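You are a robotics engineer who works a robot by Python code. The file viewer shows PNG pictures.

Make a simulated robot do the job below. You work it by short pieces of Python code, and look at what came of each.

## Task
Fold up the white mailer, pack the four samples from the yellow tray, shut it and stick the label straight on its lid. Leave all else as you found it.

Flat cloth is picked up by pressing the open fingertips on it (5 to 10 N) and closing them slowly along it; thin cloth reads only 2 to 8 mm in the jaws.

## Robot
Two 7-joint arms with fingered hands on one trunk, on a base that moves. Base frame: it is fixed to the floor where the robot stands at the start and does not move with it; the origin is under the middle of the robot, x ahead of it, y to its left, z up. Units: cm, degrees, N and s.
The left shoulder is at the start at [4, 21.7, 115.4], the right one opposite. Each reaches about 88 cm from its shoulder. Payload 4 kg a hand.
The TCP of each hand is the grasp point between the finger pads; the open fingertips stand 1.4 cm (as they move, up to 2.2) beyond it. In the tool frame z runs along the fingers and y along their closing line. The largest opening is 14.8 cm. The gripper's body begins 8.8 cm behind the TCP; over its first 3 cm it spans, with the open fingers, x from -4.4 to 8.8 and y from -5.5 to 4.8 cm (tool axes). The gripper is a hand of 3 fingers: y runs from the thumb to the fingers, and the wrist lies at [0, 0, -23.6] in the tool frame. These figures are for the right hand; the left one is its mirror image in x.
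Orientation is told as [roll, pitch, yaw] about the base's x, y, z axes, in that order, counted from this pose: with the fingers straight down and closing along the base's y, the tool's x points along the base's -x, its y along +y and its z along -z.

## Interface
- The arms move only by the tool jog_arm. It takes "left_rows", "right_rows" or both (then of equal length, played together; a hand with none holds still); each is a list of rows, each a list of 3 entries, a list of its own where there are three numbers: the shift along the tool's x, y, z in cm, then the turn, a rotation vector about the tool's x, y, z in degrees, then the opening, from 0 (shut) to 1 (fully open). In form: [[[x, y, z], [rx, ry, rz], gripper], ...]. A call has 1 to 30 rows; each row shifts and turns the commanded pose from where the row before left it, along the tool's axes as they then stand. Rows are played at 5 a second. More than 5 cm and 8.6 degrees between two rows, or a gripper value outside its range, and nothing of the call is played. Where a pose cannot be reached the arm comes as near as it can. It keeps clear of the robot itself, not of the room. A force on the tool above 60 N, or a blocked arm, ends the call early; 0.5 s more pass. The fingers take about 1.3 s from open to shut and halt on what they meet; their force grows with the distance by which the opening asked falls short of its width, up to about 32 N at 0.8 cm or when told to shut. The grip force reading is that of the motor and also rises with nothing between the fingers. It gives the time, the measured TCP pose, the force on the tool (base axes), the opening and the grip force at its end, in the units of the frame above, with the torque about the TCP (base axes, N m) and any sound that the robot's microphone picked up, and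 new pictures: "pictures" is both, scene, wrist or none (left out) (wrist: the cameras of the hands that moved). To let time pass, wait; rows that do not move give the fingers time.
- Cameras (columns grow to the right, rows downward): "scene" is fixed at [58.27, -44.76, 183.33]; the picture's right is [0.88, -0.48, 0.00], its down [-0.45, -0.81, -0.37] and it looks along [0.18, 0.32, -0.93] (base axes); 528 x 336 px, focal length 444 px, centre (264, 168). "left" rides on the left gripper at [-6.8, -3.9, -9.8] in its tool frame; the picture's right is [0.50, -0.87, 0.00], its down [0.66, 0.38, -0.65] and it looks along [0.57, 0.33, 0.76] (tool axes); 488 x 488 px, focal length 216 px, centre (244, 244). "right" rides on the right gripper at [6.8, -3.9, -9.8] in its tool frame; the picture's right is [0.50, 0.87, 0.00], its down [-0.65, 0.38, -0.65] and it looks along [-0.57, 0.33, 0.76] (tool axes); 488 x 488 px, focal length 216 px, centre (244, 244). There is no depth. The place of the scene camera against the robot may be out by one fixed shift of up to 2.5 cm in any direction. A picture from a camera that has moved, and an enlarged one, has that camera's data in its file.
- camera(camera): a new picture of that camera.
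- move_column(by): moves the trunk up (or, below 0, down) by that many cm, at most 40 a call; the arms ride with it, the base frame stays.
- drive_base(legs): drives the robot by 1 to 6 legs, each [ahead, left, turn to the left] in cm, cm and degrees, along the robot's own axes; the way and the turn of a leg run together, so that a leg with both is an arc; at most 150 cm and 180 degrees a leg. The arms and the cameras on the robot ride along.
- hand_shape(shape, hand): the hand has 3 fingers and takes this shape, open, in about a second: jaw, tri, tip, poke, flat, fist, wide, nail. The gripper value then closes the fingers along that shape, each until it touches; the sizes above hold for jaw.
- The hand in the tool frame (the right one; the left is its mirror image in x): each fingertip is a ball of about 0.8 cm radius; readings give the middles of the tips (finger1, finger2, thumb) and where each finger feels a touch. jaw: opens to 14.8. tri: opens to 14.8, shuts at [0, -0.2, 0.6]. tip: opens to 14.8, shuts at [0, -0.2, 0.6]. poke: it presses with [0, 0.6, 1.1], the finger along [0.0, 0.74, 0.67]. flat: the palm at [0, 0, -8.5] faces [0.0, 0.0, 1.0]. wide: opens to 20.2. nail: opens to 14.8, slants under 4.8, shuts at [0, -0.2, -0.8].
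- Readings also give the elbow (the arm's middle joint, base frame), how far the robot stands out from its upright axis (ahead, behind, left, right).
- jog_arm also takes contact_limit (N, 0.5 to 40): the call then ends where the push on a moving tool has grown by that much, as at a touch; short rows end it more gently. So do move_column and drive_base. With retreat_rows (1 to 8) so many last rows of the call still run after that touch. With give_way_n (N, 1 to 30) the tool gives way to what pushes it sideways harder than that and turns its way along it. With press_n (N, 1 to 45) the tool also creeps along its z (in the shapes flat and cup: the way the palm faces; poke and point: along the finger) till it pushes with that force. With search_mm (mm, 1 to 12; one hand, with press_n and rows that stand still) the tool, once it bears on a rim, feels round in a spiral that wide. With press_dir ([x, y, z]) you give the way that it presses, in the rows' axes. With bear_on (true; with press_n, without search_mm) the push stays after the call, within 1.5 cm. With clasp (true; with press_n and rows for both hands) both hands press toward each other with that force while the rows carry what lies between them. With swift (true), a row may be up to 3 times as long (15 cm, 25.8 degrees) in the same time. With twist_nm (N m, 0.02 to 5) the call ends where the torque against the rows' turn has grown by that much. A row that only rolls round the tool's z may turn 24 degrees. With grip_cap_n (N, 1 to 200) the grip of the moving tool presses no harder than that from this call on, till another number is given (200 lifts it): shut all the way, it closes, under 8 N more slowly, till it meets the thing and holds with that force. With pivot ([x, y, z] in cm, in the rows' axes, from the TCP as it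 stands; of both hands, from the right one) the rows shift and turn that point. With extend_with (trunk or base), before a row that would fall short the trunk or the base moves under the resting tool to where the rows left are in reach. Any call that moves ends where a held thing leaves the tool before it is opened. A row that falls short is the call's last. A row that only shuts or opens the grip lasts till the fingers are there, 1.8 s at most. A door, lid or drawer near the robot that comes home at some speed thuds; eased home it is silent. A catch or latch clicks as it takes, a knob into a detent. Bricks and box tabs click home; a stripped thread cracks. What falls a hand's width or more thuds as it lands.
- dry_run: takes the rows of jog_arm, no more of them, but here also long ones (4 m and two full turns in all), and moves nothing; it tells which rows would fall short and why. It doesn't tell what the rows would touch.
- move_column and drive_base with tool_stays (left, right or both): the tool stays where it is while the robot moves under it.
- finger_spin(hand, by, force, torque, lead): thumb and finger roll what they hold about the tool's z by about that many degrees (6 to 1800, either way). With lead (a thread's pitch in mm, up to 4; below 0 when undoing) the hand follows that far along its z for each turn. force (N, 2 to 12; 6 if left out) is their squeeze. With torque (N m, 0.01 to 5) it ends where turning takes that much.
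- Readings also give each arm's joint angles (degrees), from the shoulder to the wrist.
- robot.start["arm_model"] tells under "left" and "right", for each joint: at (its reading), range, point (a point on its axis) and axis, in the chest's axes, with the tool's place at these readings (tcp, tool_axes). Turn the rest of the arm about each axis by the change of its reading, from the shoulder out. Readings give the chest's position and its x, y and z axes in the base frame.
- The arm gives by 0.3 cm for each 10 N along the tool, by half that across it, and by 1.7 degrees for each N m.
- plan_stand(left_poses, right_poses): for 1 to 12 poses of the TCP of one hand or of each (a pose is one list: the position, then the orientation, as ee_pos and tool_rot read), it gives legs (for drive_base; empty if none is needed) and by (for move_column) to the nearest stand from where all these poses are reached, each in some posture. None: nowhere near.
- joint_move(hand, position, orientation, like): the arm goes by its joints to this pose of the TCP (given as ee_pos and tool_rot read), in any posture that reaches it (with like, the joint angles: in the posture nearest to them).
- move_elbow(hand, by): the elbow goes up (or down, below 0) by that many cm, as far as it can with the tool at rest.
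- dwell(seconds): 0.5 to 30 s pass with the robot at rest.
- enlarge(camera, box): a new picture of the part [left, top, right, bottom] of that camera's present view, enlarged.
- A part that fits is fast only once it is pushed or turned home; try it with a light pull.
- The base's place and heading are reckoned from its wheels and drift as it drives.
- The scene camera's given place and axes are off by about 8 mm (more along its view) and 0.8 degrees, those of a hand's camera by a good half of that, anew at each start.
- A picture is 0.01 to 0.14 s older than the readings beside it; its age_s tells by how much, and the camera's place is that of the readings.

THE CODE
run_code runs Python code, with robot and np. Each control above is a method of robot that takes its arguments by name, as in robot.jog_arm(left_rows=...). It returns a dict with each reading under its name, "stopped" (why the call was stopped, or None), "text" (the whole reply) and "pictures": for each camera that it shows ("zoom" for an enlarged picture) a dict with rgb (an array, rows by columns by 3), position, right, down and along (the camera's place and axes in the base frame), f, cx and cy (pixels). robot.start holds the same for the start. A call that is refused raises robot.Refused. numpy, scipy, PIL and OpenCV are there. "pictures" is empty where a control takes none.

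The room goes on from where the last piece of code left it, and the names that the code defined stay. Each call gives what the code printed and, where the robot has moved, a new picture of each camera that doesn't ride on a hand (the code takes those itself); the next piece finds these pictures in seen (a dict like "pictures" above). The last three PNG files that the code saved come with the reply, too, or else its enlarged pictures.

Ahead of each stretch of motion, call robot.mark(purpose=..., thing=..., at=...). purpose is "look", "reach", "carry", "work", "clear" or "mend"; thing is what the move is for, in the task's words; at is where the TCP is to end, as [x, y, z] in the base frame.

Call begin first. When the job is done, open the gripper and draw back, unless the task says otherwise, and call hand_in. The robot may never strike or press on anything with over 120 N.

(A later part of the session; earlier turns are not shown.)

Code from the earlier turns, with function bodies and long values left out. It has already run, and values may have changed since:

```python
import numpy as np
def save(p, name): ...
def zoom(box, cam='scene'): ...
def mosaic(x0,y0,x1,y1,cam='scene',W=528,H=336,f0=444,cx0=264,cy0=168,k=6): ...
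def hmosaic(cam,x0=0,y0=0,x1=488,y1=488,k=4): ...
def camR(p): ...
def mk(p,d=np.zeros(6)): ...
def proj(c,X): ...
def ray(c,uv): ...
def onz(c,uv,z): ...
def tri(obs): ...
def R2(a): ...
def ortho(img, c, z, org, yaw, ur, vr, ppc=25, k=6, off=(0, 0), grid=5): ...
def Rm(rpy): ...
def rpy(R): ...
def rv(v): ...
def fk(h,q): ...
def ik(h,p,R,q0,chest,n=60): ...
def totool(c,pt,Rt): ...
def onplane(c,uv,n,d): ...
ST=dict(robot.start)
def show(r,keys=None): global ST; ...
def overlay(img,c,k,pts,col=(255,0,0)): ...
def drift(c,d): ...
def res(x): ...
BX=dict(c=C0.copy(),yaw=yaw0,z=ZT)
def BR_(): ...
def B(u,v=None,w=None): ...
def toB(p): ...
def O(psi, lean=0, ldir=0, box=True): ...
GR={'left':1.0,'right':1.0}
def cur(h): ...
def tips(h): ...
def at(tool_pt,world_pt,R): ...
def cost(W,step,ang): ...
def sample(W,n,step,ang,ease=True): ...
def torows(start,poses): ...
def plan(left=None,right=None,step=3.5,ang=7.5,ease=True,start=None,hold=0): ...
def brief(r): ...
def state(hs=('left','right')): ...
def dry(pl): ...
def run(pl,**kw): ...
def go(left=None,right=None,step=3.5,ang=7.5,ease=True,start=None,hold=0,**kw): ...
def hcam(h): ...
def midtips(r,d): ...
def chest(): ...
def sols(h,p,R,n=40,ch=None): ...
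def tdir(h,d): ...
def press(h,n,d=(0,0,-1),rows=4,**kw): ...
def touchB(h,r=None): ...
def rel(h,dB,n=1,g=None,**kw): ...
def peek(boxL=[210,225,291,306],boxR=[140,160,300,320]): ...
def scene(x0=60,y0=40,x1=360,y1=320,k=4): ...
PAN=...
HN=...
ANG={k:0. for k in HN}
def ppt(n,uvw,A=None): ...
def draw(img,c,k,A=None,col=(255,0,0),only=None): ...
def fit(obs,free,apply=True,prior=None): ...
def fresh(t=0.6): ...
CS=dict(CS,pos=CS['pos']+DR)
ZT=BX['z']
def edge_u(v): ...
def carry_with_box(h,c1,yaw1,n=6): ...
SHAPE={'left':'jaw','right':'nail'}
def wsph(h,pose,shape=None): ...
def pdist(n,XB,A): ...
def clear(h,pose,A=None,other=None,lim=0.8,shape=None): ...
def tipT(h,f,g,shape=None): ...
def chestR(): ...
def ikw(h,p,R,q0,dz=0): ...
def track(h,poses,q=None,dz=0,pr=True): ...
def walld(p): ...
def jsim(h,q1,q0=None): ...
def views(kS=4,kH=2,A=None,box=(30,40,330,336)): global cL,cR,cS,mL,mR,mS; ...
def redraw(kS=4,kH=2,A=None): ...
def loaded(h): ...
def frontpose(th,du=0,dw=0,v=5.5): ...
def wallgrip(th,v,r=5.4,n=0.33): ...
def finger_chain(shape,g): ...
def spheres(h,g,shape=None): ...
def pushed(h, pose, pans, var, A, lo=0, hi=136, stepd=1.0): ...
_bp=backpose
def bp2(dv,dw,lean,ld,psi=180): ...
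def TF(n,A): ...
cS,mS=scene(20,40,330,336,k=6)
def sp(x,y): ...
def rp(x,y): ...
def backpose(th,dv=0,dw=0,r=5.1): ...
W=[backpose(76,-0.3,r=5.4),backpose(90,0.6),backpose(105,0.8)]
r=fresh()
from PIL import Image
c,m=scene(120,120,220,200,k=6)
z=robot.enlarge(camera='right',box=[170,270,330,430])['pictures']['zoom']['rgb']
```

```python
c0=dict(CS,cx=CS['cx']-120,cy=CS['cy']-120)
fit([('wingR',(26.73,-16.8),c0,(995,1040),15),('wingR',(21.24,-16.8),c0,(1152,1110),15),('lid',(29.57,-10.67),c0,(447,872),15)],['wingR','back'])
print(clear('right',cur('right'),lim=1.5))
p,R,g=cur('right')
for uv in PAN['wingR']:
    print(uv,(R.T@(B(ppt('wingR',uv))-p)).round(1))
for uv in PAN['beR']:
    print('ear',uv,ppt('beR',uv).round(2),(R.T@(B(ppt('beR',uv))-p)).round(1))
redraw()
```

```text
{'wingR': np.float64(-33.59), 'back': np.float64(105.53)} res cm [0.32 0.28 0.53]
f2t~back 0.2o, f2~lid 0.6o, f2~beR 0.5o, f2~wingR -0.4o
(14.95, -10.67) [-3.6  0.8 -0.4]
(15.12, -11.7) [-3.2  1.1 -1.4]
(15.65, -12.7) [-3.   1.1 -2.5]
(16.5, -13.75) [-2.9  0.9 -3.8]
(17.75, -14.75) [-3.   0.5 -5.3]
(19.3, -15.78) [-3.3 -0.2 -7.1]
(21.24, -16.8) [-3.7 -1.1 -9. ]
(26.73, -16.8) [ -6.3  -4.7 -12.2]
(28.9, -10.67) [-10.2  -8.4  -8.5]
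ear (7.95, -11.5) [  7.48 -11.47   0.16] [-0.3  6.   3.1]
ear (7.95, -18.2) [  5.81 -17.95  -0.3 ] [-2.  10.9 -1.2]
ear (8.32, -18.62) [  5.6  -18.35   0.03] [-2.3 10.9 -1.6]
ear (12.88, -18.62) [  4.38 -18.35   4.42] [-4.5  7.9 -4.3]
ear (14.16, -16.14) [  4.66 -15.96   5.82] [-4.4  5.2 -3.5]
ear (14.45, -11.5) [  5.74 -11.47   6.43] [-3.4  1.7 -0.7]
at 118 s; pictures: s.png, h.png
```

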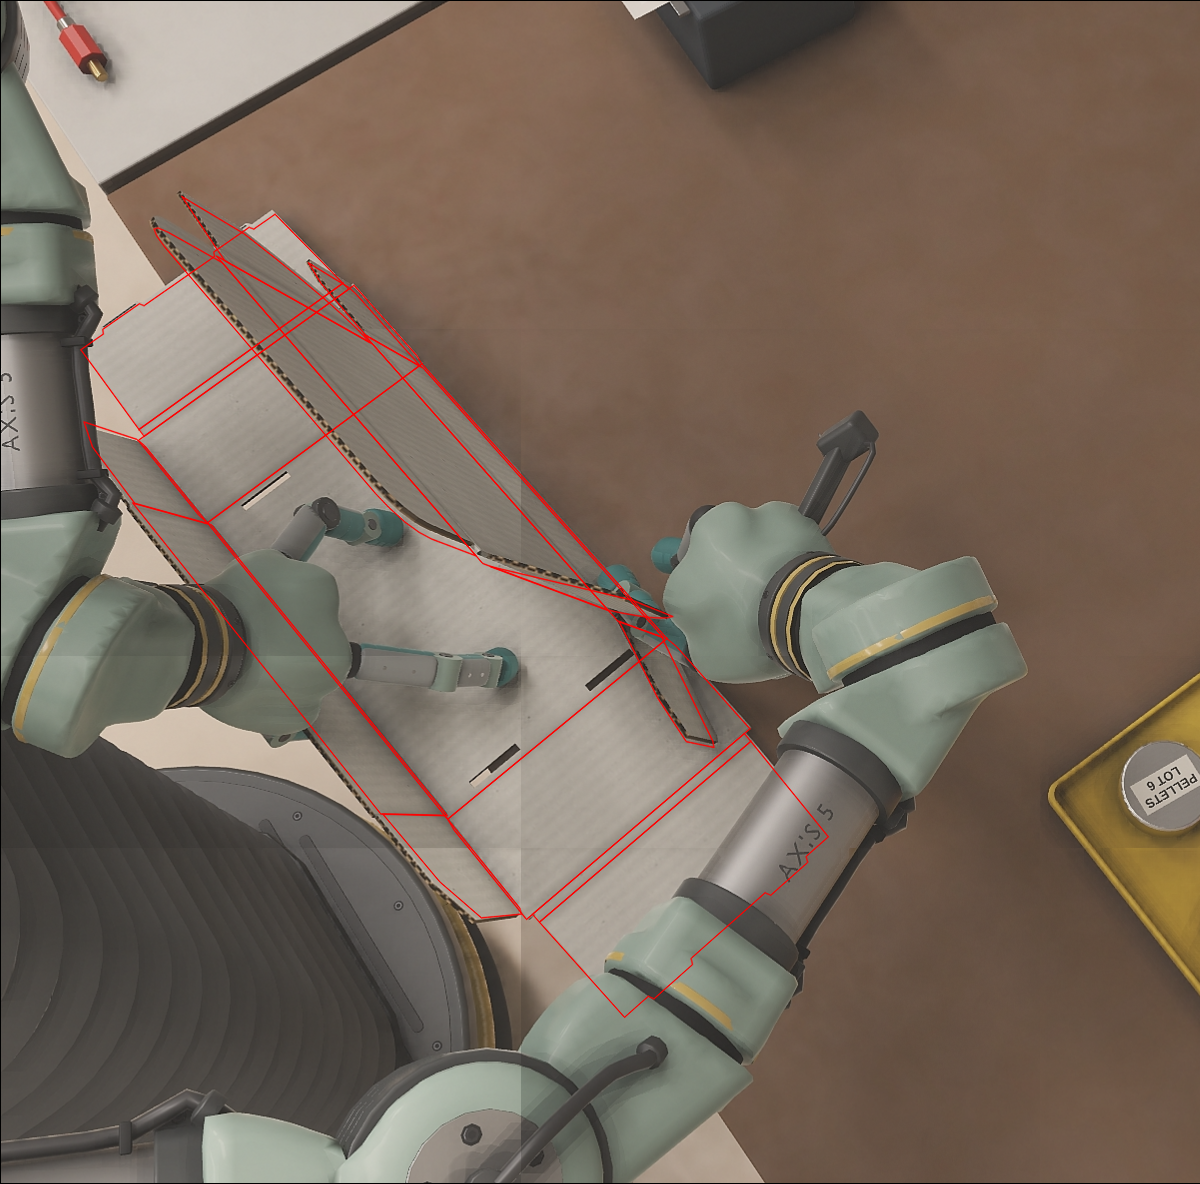

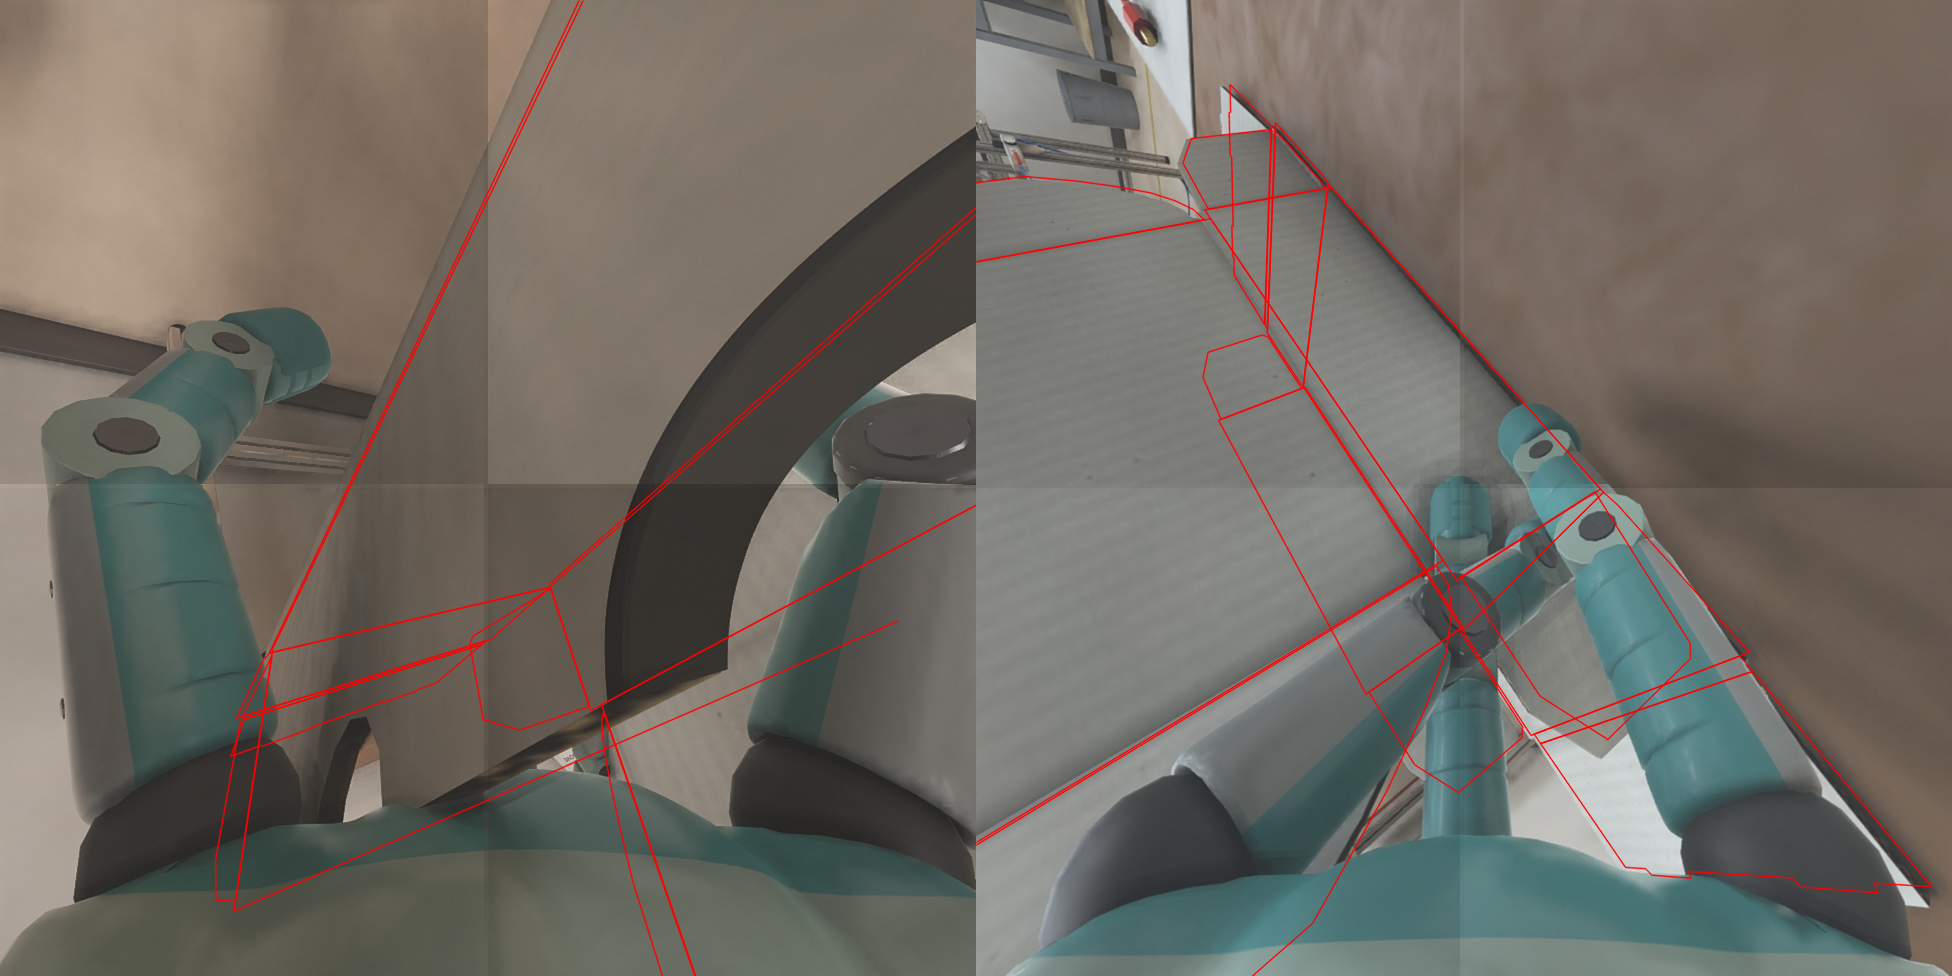

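```python
def mind(h,pose,pans,A,excl=()):
    X,r,N=wsph(h,pose);XB=toB(X);A=dict(ANG,**A);m=np.array([n not in excl for n in N])
    return min((pdist(n,XB[m],A)[0]-r[m]).min() for n in pans)
def lowz(h,pose):
    X,r,N=wsph(h,pose);return (X[:,2]-r-ZT).min()
q0=np.array(ST['right_joint angles'])
for th in (105,120,133):
    print('th',th)
    for lean in (50,58,66):
        for ld in (275,285,295):
            for psi in (175,190):
                P=_bp(th,0.8,0,r=4.9,e=0.9,psi=psi,lean=lean,ld=ld)
                q,e,pts=ikw('right',P[0],P[1],q0,0)
                print(lean,ld,psi,'wing0 %.1f wing-30 %.1f ear %.1f back %.1f low %.1f'%(mind('right',P,['wingR'],dict(back=th,wingR=0)),mind('right',P,['wingR'],dict(back=th,wingR=-30)),mind('right',P,['beR'],dict(back=th,beR=8)),mind('right',P,['back','lid'],dict(back=th),('f2t',)),lowz('right',P)),q.round().astype(int),'e %.1f'%e,'elb',pts[3].round().astype(int),'wall %.0f'%walld(pts[3]))
```

```text
th 105
50 275 175 wing0 0.2 wing-30 -0.4 ear 0.0 back -0.0 low 3.4 [  60   35  -67   64  -90   89 -102] e 0.0 elb [ 41 -37 112] wall 25
50 275 190 wing0 0.3 wing-30 -0.3 ear 0.1 back 0.0 low 3.9 [  60   35  -67   66  -90   88 -115] e 0.0 elb [ 41 -37 112] wall 25
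50 285 175 wing0 0.6 wing-30 -0.2 ear 0.4 back 0.2 low 3.1 [  65   29  -73   51  -91  101 -109] e 0.0 elb [ 43 -33 113] wall 29
50 285 190 wing0 0.7 wing-30 0.0 ear 0.4 back 0.2 low 3.6 [  65   29  -73   53  -91  100 -123] e 0.0 elb [ 43 -33 114] wall 29
50 295 175 wing0 1.0 wing-30 0.3 ear 0.7 back 0.4 low 2.8 [  70   20  -81   32  -93  115 -121] e 0.0 elb [ 45 -27 115] wall 34
50 295 190 wing0 1.0 wing-30 0.4 ear 0.7 back 0.4 low 3.3 [  70   21  -81   35  -93  114 -134] e 0.0 elb [ 45 -28 115] wall 34
58 275 175 wing0 0.4 wing-30 0.1 ear -0.0 back -0.1 low 3.1 [  58   34  -65   57  -84   93 -111] e 0.0 elb [ 41 -36 111] wall 26
58 275 190 wing0 0.6 wing-30 0.3 ear 0.0 back -0.0 low 3.4 [  57   34  -64   59  -84   92 -125] e 0.0 elb [ 41 -36 111] wall 26
58 285 175 wing0 0.8 wing-30 0.3 ear 0.3 back 0.2 low 3.0 [  64   26  -73   39  -87  108 -122] e 0.0 elb [ 44 -31 113] wall 31
58 285 190 wing0 0.9 wing-30 0.5 ear 0.3 back 0.2 low 3.2 [  64   26  -72   41  -87  108 -135] e 0.0 elb [ 44 -31 113] wall 30
58 295 175 wing0 1.1 wing-30 0.7 ear 0.6 back 0.4 low 2.6 [  70   12  -86   11  -93  130 -141] e 0.7 elb [ 46 -22 114] wall 39
58 295 190 wing0 1.2 wing-30 0.8 ear 0.6 back 0.4 low 3.1 [  70   12  -86   11  -93  130 -157] e 0.5 elb [ 46 -22 115] wall 39
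66 275 175 wing0 0.8 wing-30 0.6 ear -0.1 back -0.1 low 2.6 [  56   31  -64   48  -80   99 -122] e 0.0 elb [ 41 -34 110] wall 27
66 275 190 wing0 0.9 wing-30 0.8 ear -0.1 back -0.1 low 3.0 [  56   32  -63   50  -80   98 -135] e 0.0 elb [ 41 -35 110] wall 27
66 285 175 wing0 1.1 wing-30 0.8 ear 0.3 back 0.1 low 2.5 [  66   15  -79   11  -87  128 -147] e 0.1 elb [ 45 -24 113] wall 37
66 285 190 wing0 1.2 wing-30 0.9 ear 0.3 back 0.1 low 2.7 [  64   20  -76   22  -85  122 -153] e 0.0 elb [ 44 -27 112] wall 34
66 295 175 wing0 1.3 wing-30 1.0 ear 0.6 back 0.4 low 2.5 [  68   15  -88   15  -83  128 -140] e 2.1 elb [ 45 -22 113] wall 39
66 295 190 wing0 1.4 wing-30 1.2 ear 0.6 back 0.4 low 2.6 [  68   13  -85   11  -90  133 -159] e 1.9 elb [ 45 -23 113] wall 38
th 120
50 275 175 wing0 0.7 wing-30 -0.0 ear 0.4 back 0.2 low 3.2 [ 58  37 -66  68 -90  87 -99] e 0.0 elb [ 40 -38 112] wall 24
50 275 190 wing0 0.8 wing-30 0.2 ear 0.4 back 0.2 low 3.6 [  58   37  -66   70  -90   87 -113] e 0.0 elb [ 40 -38 112] wall 24
50 285 175 wing0 1.1 wing-30 0.5 ear 0.7 back 0.4 low 2.8 [  63   31  -72   56  -90   99 -106] e 0.0 elb [ 43 -34 113] wall 27
50 285 190 wing0 1.1 wing-30 0.6 ear 0.7 back 0.4 low 3.4 [  63   32  -72   58  -90   98 -120] e 0.0 elb [ 43 -35 113] wall 27
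50 295 175 wing0 1.3 wing-30 1.0 ear 1.0 back 0.6 low 2.5 [  68   24  -79   41  -92  111 -115] e 0.0 elb [ 45 -29 114] wall 32
50 295 190 wing0 1.4 wing-30 1.1 ear 0.9 back 0.6 low 3.0 [  68   25  -79   43  -92  110 -129] e 0.0 elb [ 45 -30 114] wall 31
58 275 175 wing0 0.8 wing-30 0.3 ear 0.3 back 0.1 low 2.9 [  56   36  -64   61  -84   91 -109] e 0.0 elb [ 40 -37 110] wall 25
58 275 190 wing0 0.9 wing-30 0.5 ear 0.3 back 0.1 low 3.2 [  56   36  -64   63  -84   90 -123] e 0.0 elb [ 40 -37 110] wall 25
58 285 175 wing0 1.2 wing-30 0.8 ear 0.6 back 0.3 low 2.7 [  62   29  -72   46  -86  105 -117] e 0.0 elb [ 43 -33 112] wall 29
58 285 190 wing0 1.2 wing-30 0.9 ear 0.6 back 0.3 low 2.9 [  62   29  -71   48  -86  105 -131] e 0.0 elb [ 43 -33 112] wall 29
58 295 175 wing0 1.4 wing-30 1.2 ear 0.9 back 0.5 low 2.4 [  69   15  -85   17  -92  127 -138] e 0.0 elb [ 45 -24 114] wall 37
58 295 190 wing0 1.5 wing-30 1.3 ear 0.8 back 0.5 low 2.8 [  68   18  -83   24  -91  124 -147] e 0.0 elb [ 45 -26 114] wall 36
66 275 175 wing0 0.9 wing-30 0.7 ear 0.1 back 0.0 low 2.4 [  54   33  -63   53  -79   97 -119] e 0.0 elb [ 40 -36 109] wall 26
66 275 190 wing0 1.1 wing-30 0.9 ear 0.1 back 0.0 low 2.7 [  54   34  -62   55  -79   96 -133] e 0.0 elb [ 40 -36 109] wall 26
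66 285 175 wing0 1.3 wing-30 1.0 ear 0.4 back 0.3 low 2.2 [  62   24  -74   31  -84  116 -132] e 0.0 elb [ 43 -30 111] wall 32
66 285 190 wing0 1.4 wing-30 1.2 ear 0.4 back 0.3 low 2.5 [  62   25  -72   34  -84  115 -145] e 0.0 elb [ 43 -30 111] wall 31
66 295 175 wing0 1.5 wing-30 1.4 ear 0.6 back 0.5 low 2.2 [  67   14  -85   11  -90  134 -145] e 1.4 elb [ 45 -23 113] wall 38
66 295 190 wing0 1.6 wing-30 1.5 ear 0.7 back 0.5 low 2.3 [  67   14  -85   11  -91  135 -161] e 1.2 elb [ 45 -23 113] wall 38
th 133
50 275 175 wing0 1.1 wing-30 0.5 ear 0.7 back 0.4 low 2.7 [ 57  38 -66  71 -90  86 -98] e 0.0 elb [ 40 -39 111] wall 24
50 275 190 wing0 1.1 wing-30 0.7 ear 0.7 back 0.4 low 3.1 [  57   38  -66   72  -90   86 -112] e 0.0 elb [ 40 -39 111] wall 23
50 285 175 wing0 1.4 wing-30 1.1 ear 0.9 back 0.5 low 2.3 [  62   33  -71   60  -90   97 -104] e 0.0 elb [ 42 -35 112] wall 27
50 285 190 wing0 1.4 wing-30 1.1 ear 0.9 back 0.5 low 2.9 [  62   33  -71   61  -90   97 -118] e 0.0 elb [ 42 -35 112] wall 26
50 295 175 wing0 1.6 wing-30 1.5 ear 1.0 back 0.7 low 2.0 [  67   26  -78   46  -92  109 -112] e 0.0 elb [ 44 -31 114] wall 31
50 295 190 wing0 1.6 wing-30 1.5 ear 1.0 back 0.7 low 2.5 [  66   27  -78   48  -92  108 -126] e 0.0 elb [ 44 -31 114] wall 30
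58 275 175 wing0 1.1 wing-30 0.7 ear 0.5 back 0.3 low 2.4 [  54   37  -63   64  -84   90 -108] e 0.0 elb [ 39 -38 110] wall 24
58 275 190 wing0 1.2 wing-30 0.8 ear 0.5 back 0.3 low 2.7 [  54   37  -63   66  -84   89 -122] e 0.0 elb [ 39 -38 110] wall 24
58 285 175 wing0 1.4 wing-30 1.2 ear 0.5 back 0.5 low 2.2 [  60   30  -71   50  -86  103 -115] e 0.0 elb [ 42 -34 111] wall 28
58 285 190 wing0 1.5 wing-30 1.2 ear 0.7 back 0.4 low 2.4 [  60   31  -70   52  -86  103 -129] e 0.0 elb [ 42 -34 111] wall 28
58 295 175 wing0 1.6 wing-30 1.5 ear 0.6 back 0.6 low 1.9 [  66   20  -81   29  -90  120 -129] e 0.0 elb [ 45 -27 113] wall 34
58 295 190 wing0 1.6 wing-30 1.6 ear 0.9 back 0.6 low 2.3 [  66   22  -80   33  -90  119 -141] e 0.0 elb [ 45 -28 113] wall 33
66 275 175 wing0 1.1 wing-30 0.9 ear 0.1 back 0.2 low 1.9 [  52   35  -62   56  -79   95 -118] e 0.0 elb [ 39 -37 109] wall 25
66 275 190 wing0 1.2 wing-30 1.0 ear 0.3 back 0.1 low 2.2 [  52   35  -61   58  -79   94 -132] e 0.0 elb [ 39 -37 109] wall 25
66 285 175 wing0 1.5 wing-30 1.3 ear 0.1 back 0.3 low 1.7 [  60   26  -72   37  -83  113 -129] e 0.0 elb [ 43 -31 111] wall 30
66 285 190 wing0 1.5 wing-30 1.4 ear 0.5 back 0.3 low 2.0 [  60   27  -71   39  -83  112 -141] e 0.0 elb [ 42 -32 111] wall 30
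66 295 175 wing0 1.7 wing-30 1.6 ear 0.1 back 0.4 low 1.7 [  66   14  -86   11  -90  135 -147] e 0.9 elb [ 45 -23 112] wall 38
66 295 190 wing0 1.7 wing-30 1.7 ear 0.6 back 0.5 low 1.8 [  66   14  -86   11  -91  136 -162] e 0.7 elb [ 45 -23 112] wall 38
at 118 s; pictures: none, as the robot has not moved
```

```python
BP=lambda th,lean=62,ld=285,psi=185,r=4.9: _bp(th,0.8,0,r=r,e=0.9,psi=psi,lean=lean,ld=ld)
W=[BP(106,58,284,180),BP(111,62),BP(120,62)]
robot.mark(purpose='work',thing='mailer back wall',at=W[-1][0].tolist())
r=go(right=W,step=0.6,ang=2.5,start=loaded('right'),contact_limit=12)
state()
ANG['back']=120;ANG['wingR']=-10;ANG['beR']=8
views()
```

```text
rows 10 | every row is in reach
t 121.2 stopped None ['left_touch: [-, [5.26, 3.57, 1.55], [-0.46, -6.49, 1.42]]', 'right_touch: [-, [-2.17, 0.35, 1.47], -]', "right joints allow a turn about the tool's z of: [300.0, -40.0]"]
   right err [0.24 0.19 0.43] 0.6
left tcpB [-3.61 -1.52 -0.08] rot [-14.6, 25.8, 159.2] F [-4.1  2.  45.2] gap 10.35 gf 0.1 
   tipsB [[-8.57, -1.48, -3.52], [-0.8, -6.91, 0.97], [-0.57, 3.6, 0.72]] tool [[-5.22, 2.99, 0.57], [5.27, 3.14, 0.62], [0.03, -5.97, 0.66]] 
   q [79.5, -4.4, -120.2, 108.1, 75.7, -100.9, 42.7] elbow [41.3, 20.72, 119.23]
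right tcpB [ 8.06 -9.61  6.23] rot [-61.7, -9.3, -156.8] F [ 8.8 -0.6  8.8] gap 0.01 gf 0.1 
   tipsB [[8.9, -8.75, 4.31], [6.46, -8.83, 5.42], [8.09, -12.18, 3.75]] tool [[1.27, 1.2, 1.44], [-1.29, 0.42, 1.41], [-0.01, 3.42, -1.04]] 
   q [61.9, 27.0, -71.3, 41.2, -84.5, 109.2, -131.8] elbow [42.77, -31.83, 112.33]
at 122 s; pictures: scene, s.png, h.png
```

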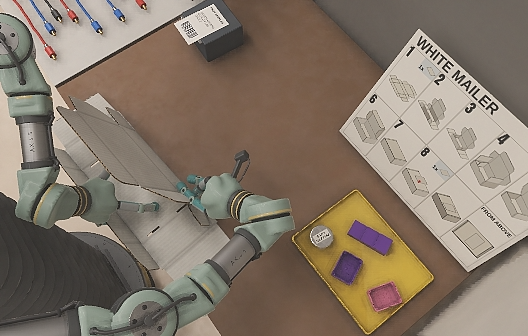

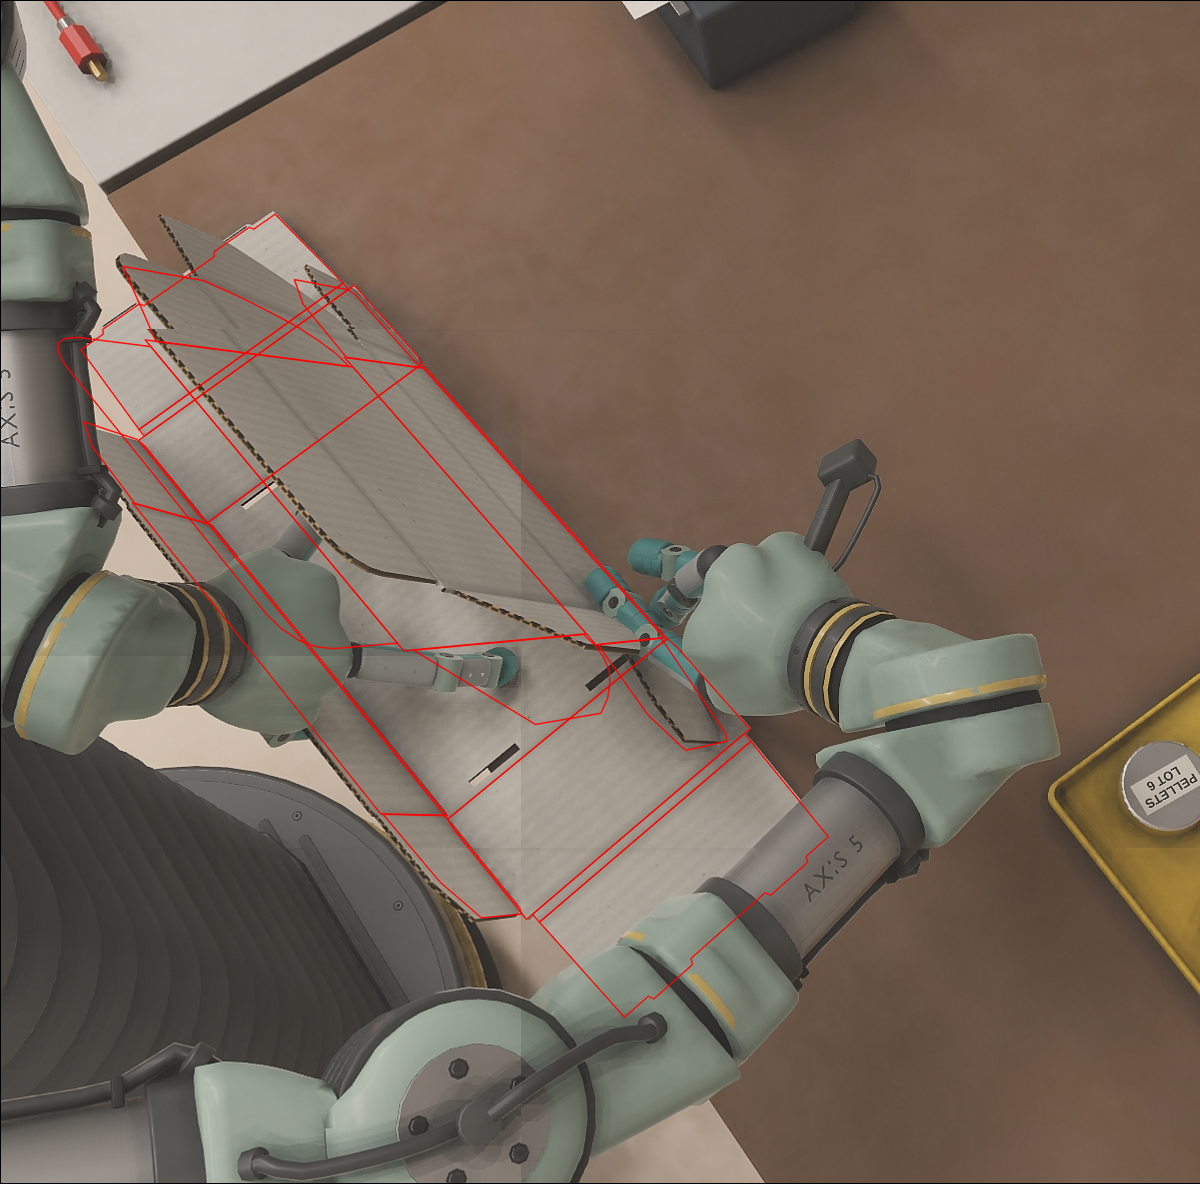

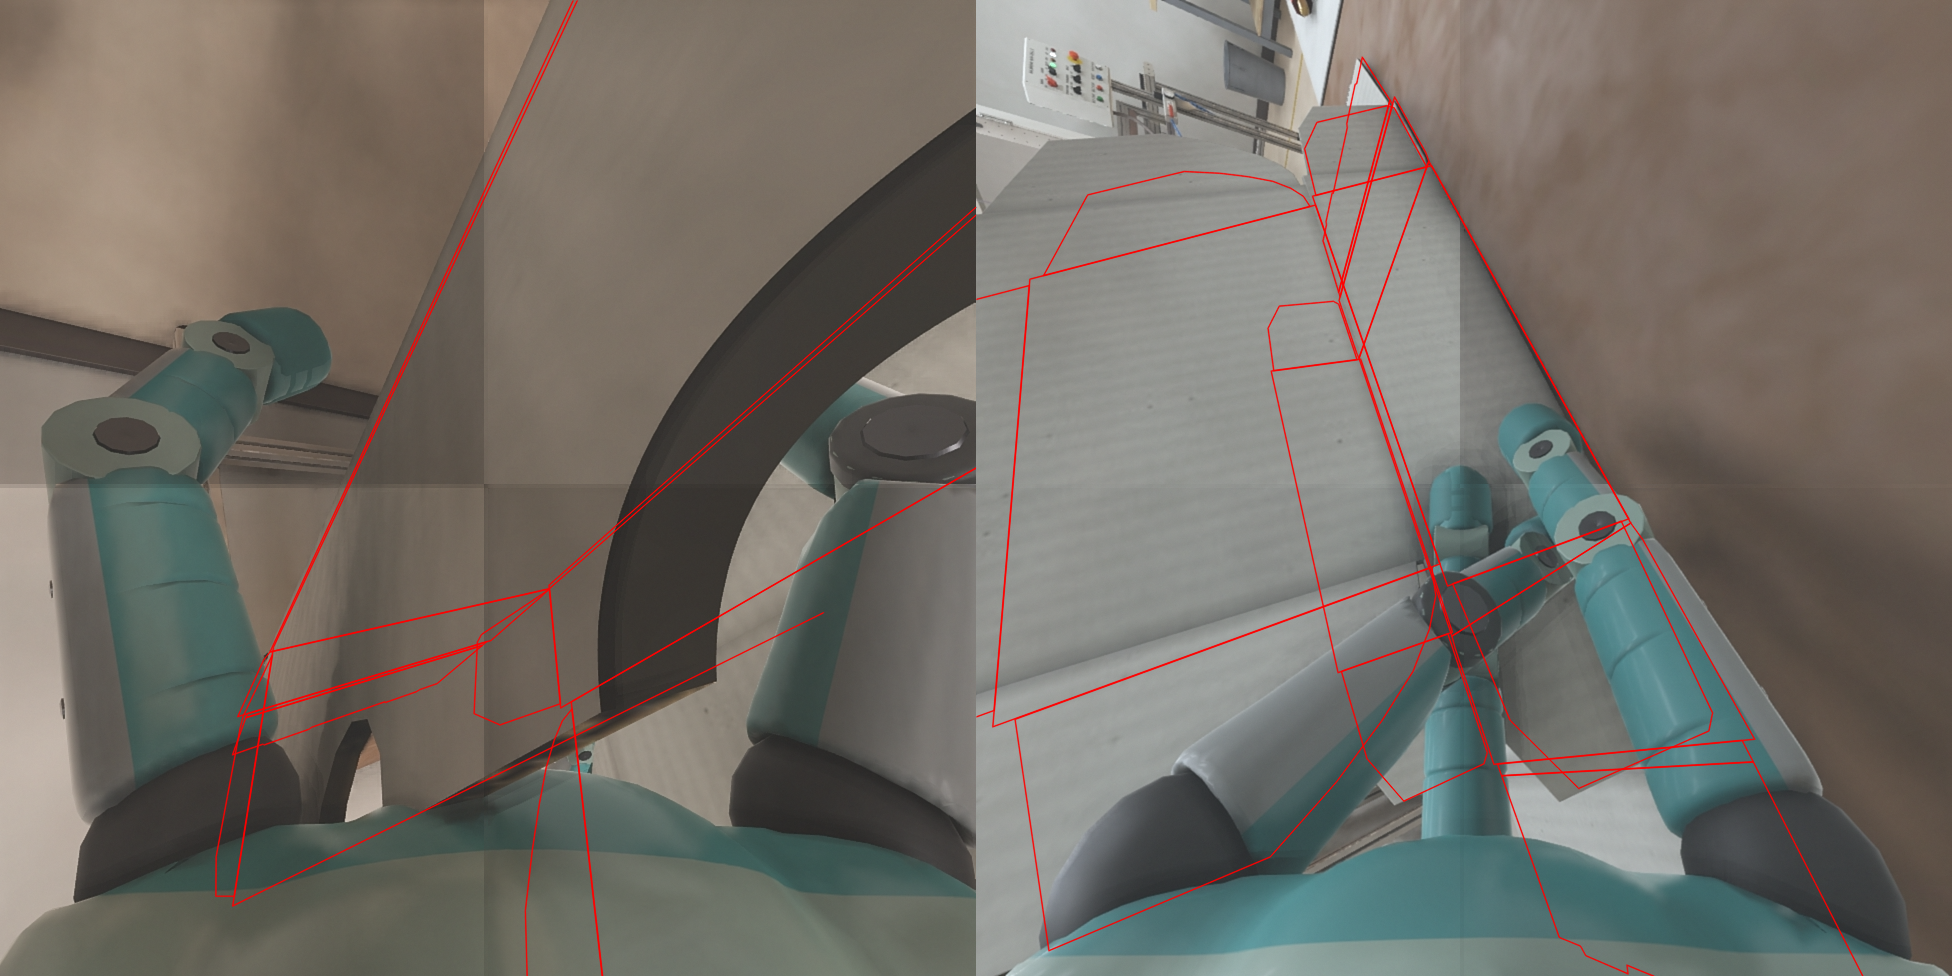

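```python
c1,m1=scene(165,185,225,235,k=6)
Image.fromarray(np.asarray(m1)).resize((1440,1200),Image.LANCZOS).save('a.png')
z=robot.enlarge(camera='right',box=[230,290,380,440])['pictures']['zoom']['rgb']
Image.fromarray(z).resize((1100,1100),Image.LANCZOS).save('b.png')
z=robot.enlarge(camera='right',box=[170,10,340,260])['pictures']['zoom']['rgb']
Image.fromarray(z).resize((850,1250),Image.LANCZOS).save('c.png')
fit([('lid',(29.57,-10.67),cS,(441,588),4),('wingR',(26.73,-16.8),cS,(585,646),4),('wingR',(21.24,-16.8),cS,(640,650),4),('wingL',(26.73,16.8),cS,(119,258),4),('wingL',(21.24,16.8),cS,(161,216),4),('beL',(12.88,18.62),cS,(307,266),4),('beR',(12.88,-18.62),cS,(685,740),4),('beR',(8.32,-18.62),cS,(723,741),4)],['back','wingR','beR','lid'])
```

```text
{'back': np.float64(113.47), 'wingR': np.float64(-32.62), 'beR': np.float64(9.68), 'lid': np.float64(1.47)} res cm [1.45 0.16 0.12 1.76 4.3  0.56 0.33 0.1 ]
at 122 s; pictures: a.png, b.png, c.png
```

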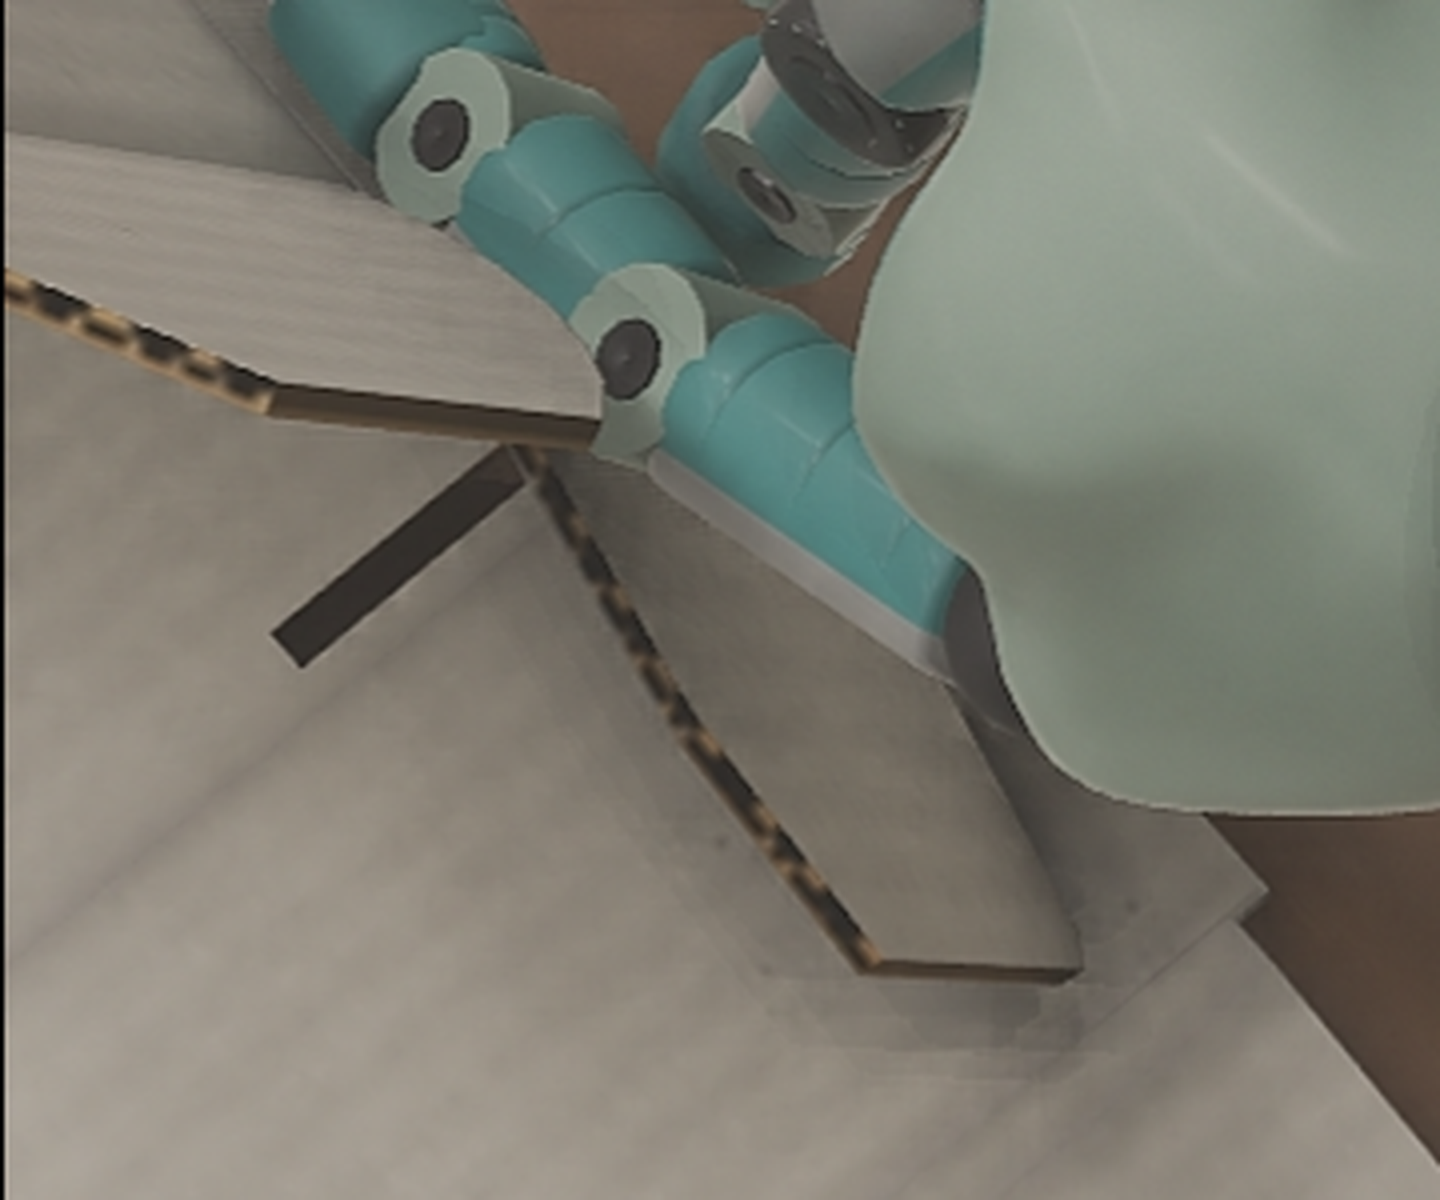

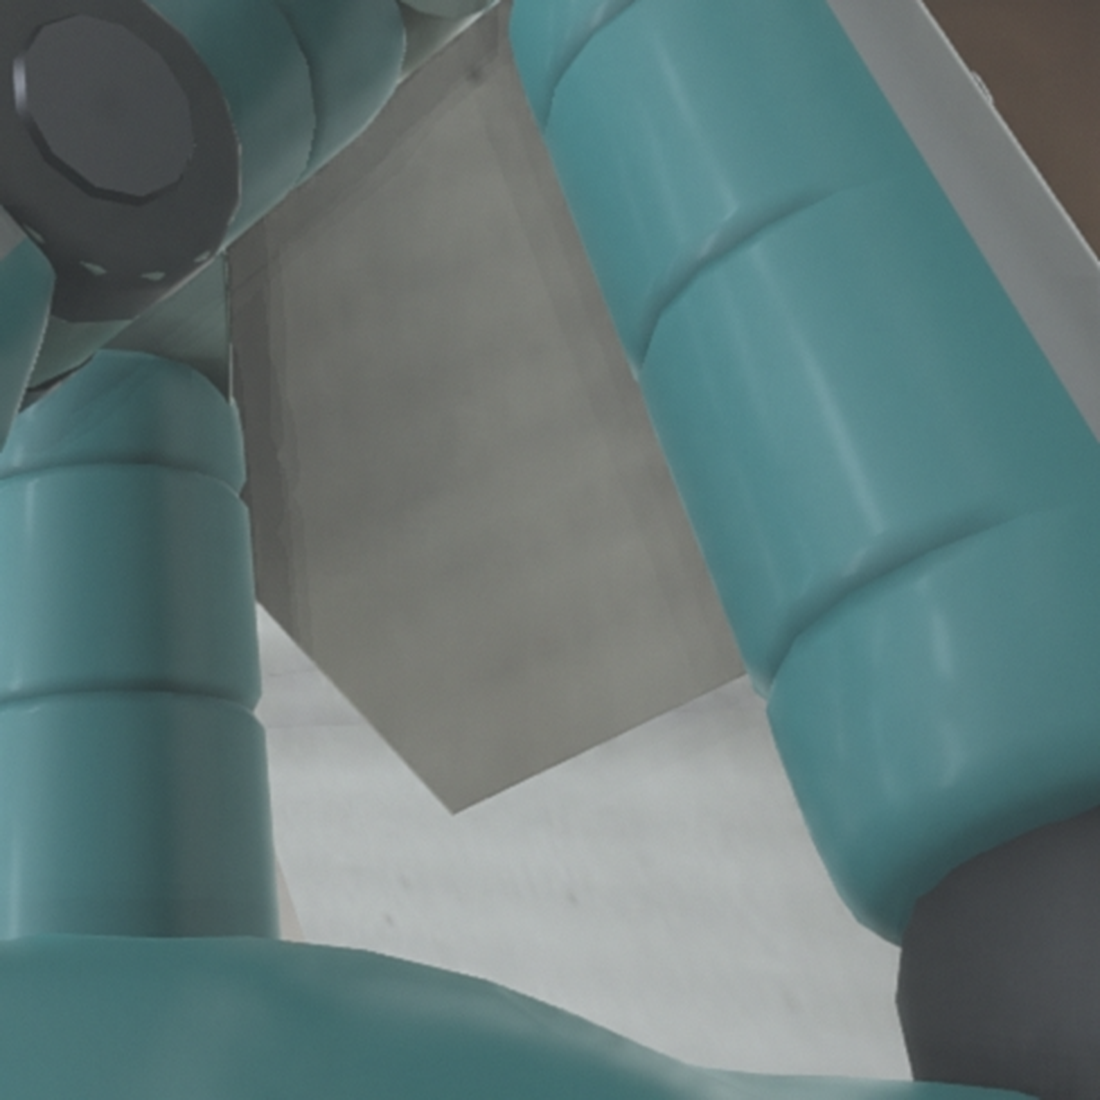

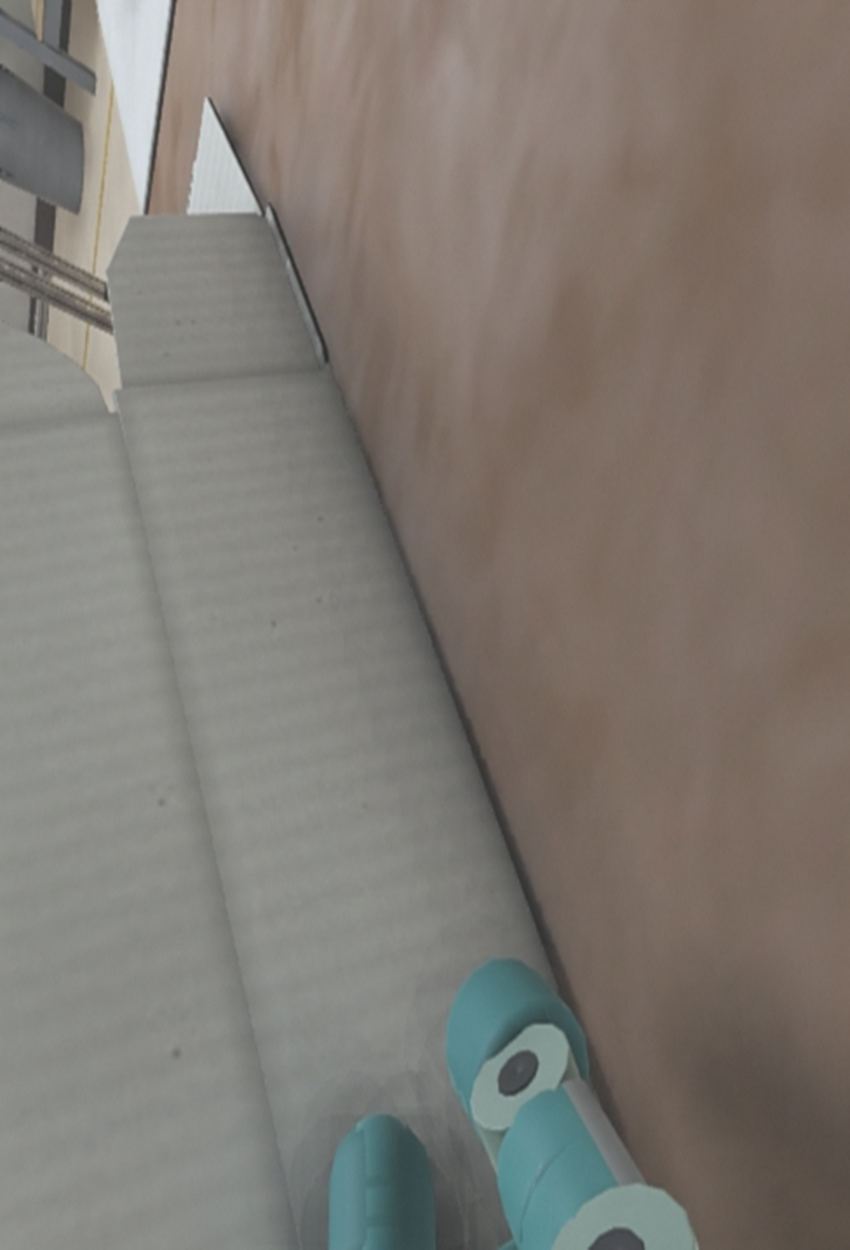

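```python
W=[BP(126),BP(134)]
robot.mark(purpose='work',thing='mailer back wall',at=W[-1][0].tolist())
r=go(right=W,step=0.25,ang=2.5,start={'right':BP(120)},contact_limit=10,hold=3)
fresh(0.8);state()
ANG['back']=128;ANG['wingR']=-32;ANG['beR']=2;ANG['lid']=0
views()
```

```text
rows 10 | every row is in reach
t 124.2 stopped None ['left_mean force: [-5.71, 0.58, 42.38]', 'left_touch: [-, [4.73, 3.27, 1.5], [-0.6, -6.4, 1.33]]', 'right_mean force: [8.34, 3.69, 7.24]', 'right_touch: [-, [-1.91, 1.71, 2.33], -]', "right joints allow a turn about the tool's z of: [300.0, -40.0]"]
   right err [0.18 0.29 0.55] 0.8
t 125.2 stopped None ['left_mean force: [-8.17, 0.09, 42.97]', 'left_touch: [-, [4.79, 3.2, 1.5], [-0.53, -6.39, 1.32]]', 'right_mean force: [7.51, 3.45, 5.58]', 'right_touch: [-, [-1.9, 1.56, 2.29], -]']
left tcpB [-3.62 -1.62 -0.16] rot [-14.6, 26.0, 158.3] F [-7.8  1.1 42.5] gap 9.94 gf 0.0 
   tipsB [[-8.57, -1.51, -3.62], [-0.95, -6.4, 0.74], [-0.62, 3.45, 0.67]] tool [[-5.22, 2.99, 0.57], [4.82, 2.65, 0.71], [-0.05, -5.92, 0.57]] 
   q [79.3, -4.3, -120.4, 108.2, 75.0, -100.6, 42.0] elbow [40.84, 20.77, 119.17]
right tcpB [ 6.9  -9.52  5.74] rot [-61.9, -8.8, -157.1] F [8.3 1.6 5.8] gap 0.01 gf 0.1 
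   tipsB [[7.76, -8.66, 3.83], [4.78, -8.87, 4.34], [6.93, -12.08, 3.25]] tool [[1.27, 1.2, 1.44], [-1.74, 1.03, 1.67], [-0.01, 3.42, -1.04]] 
   q [59.5, 29.4, -69.8, 46.6, -83.7, 105.8, -128.8] elbow [41.68, -33.19, 111.14]
at 125 s; pictures: scene, s.png, h.png
```

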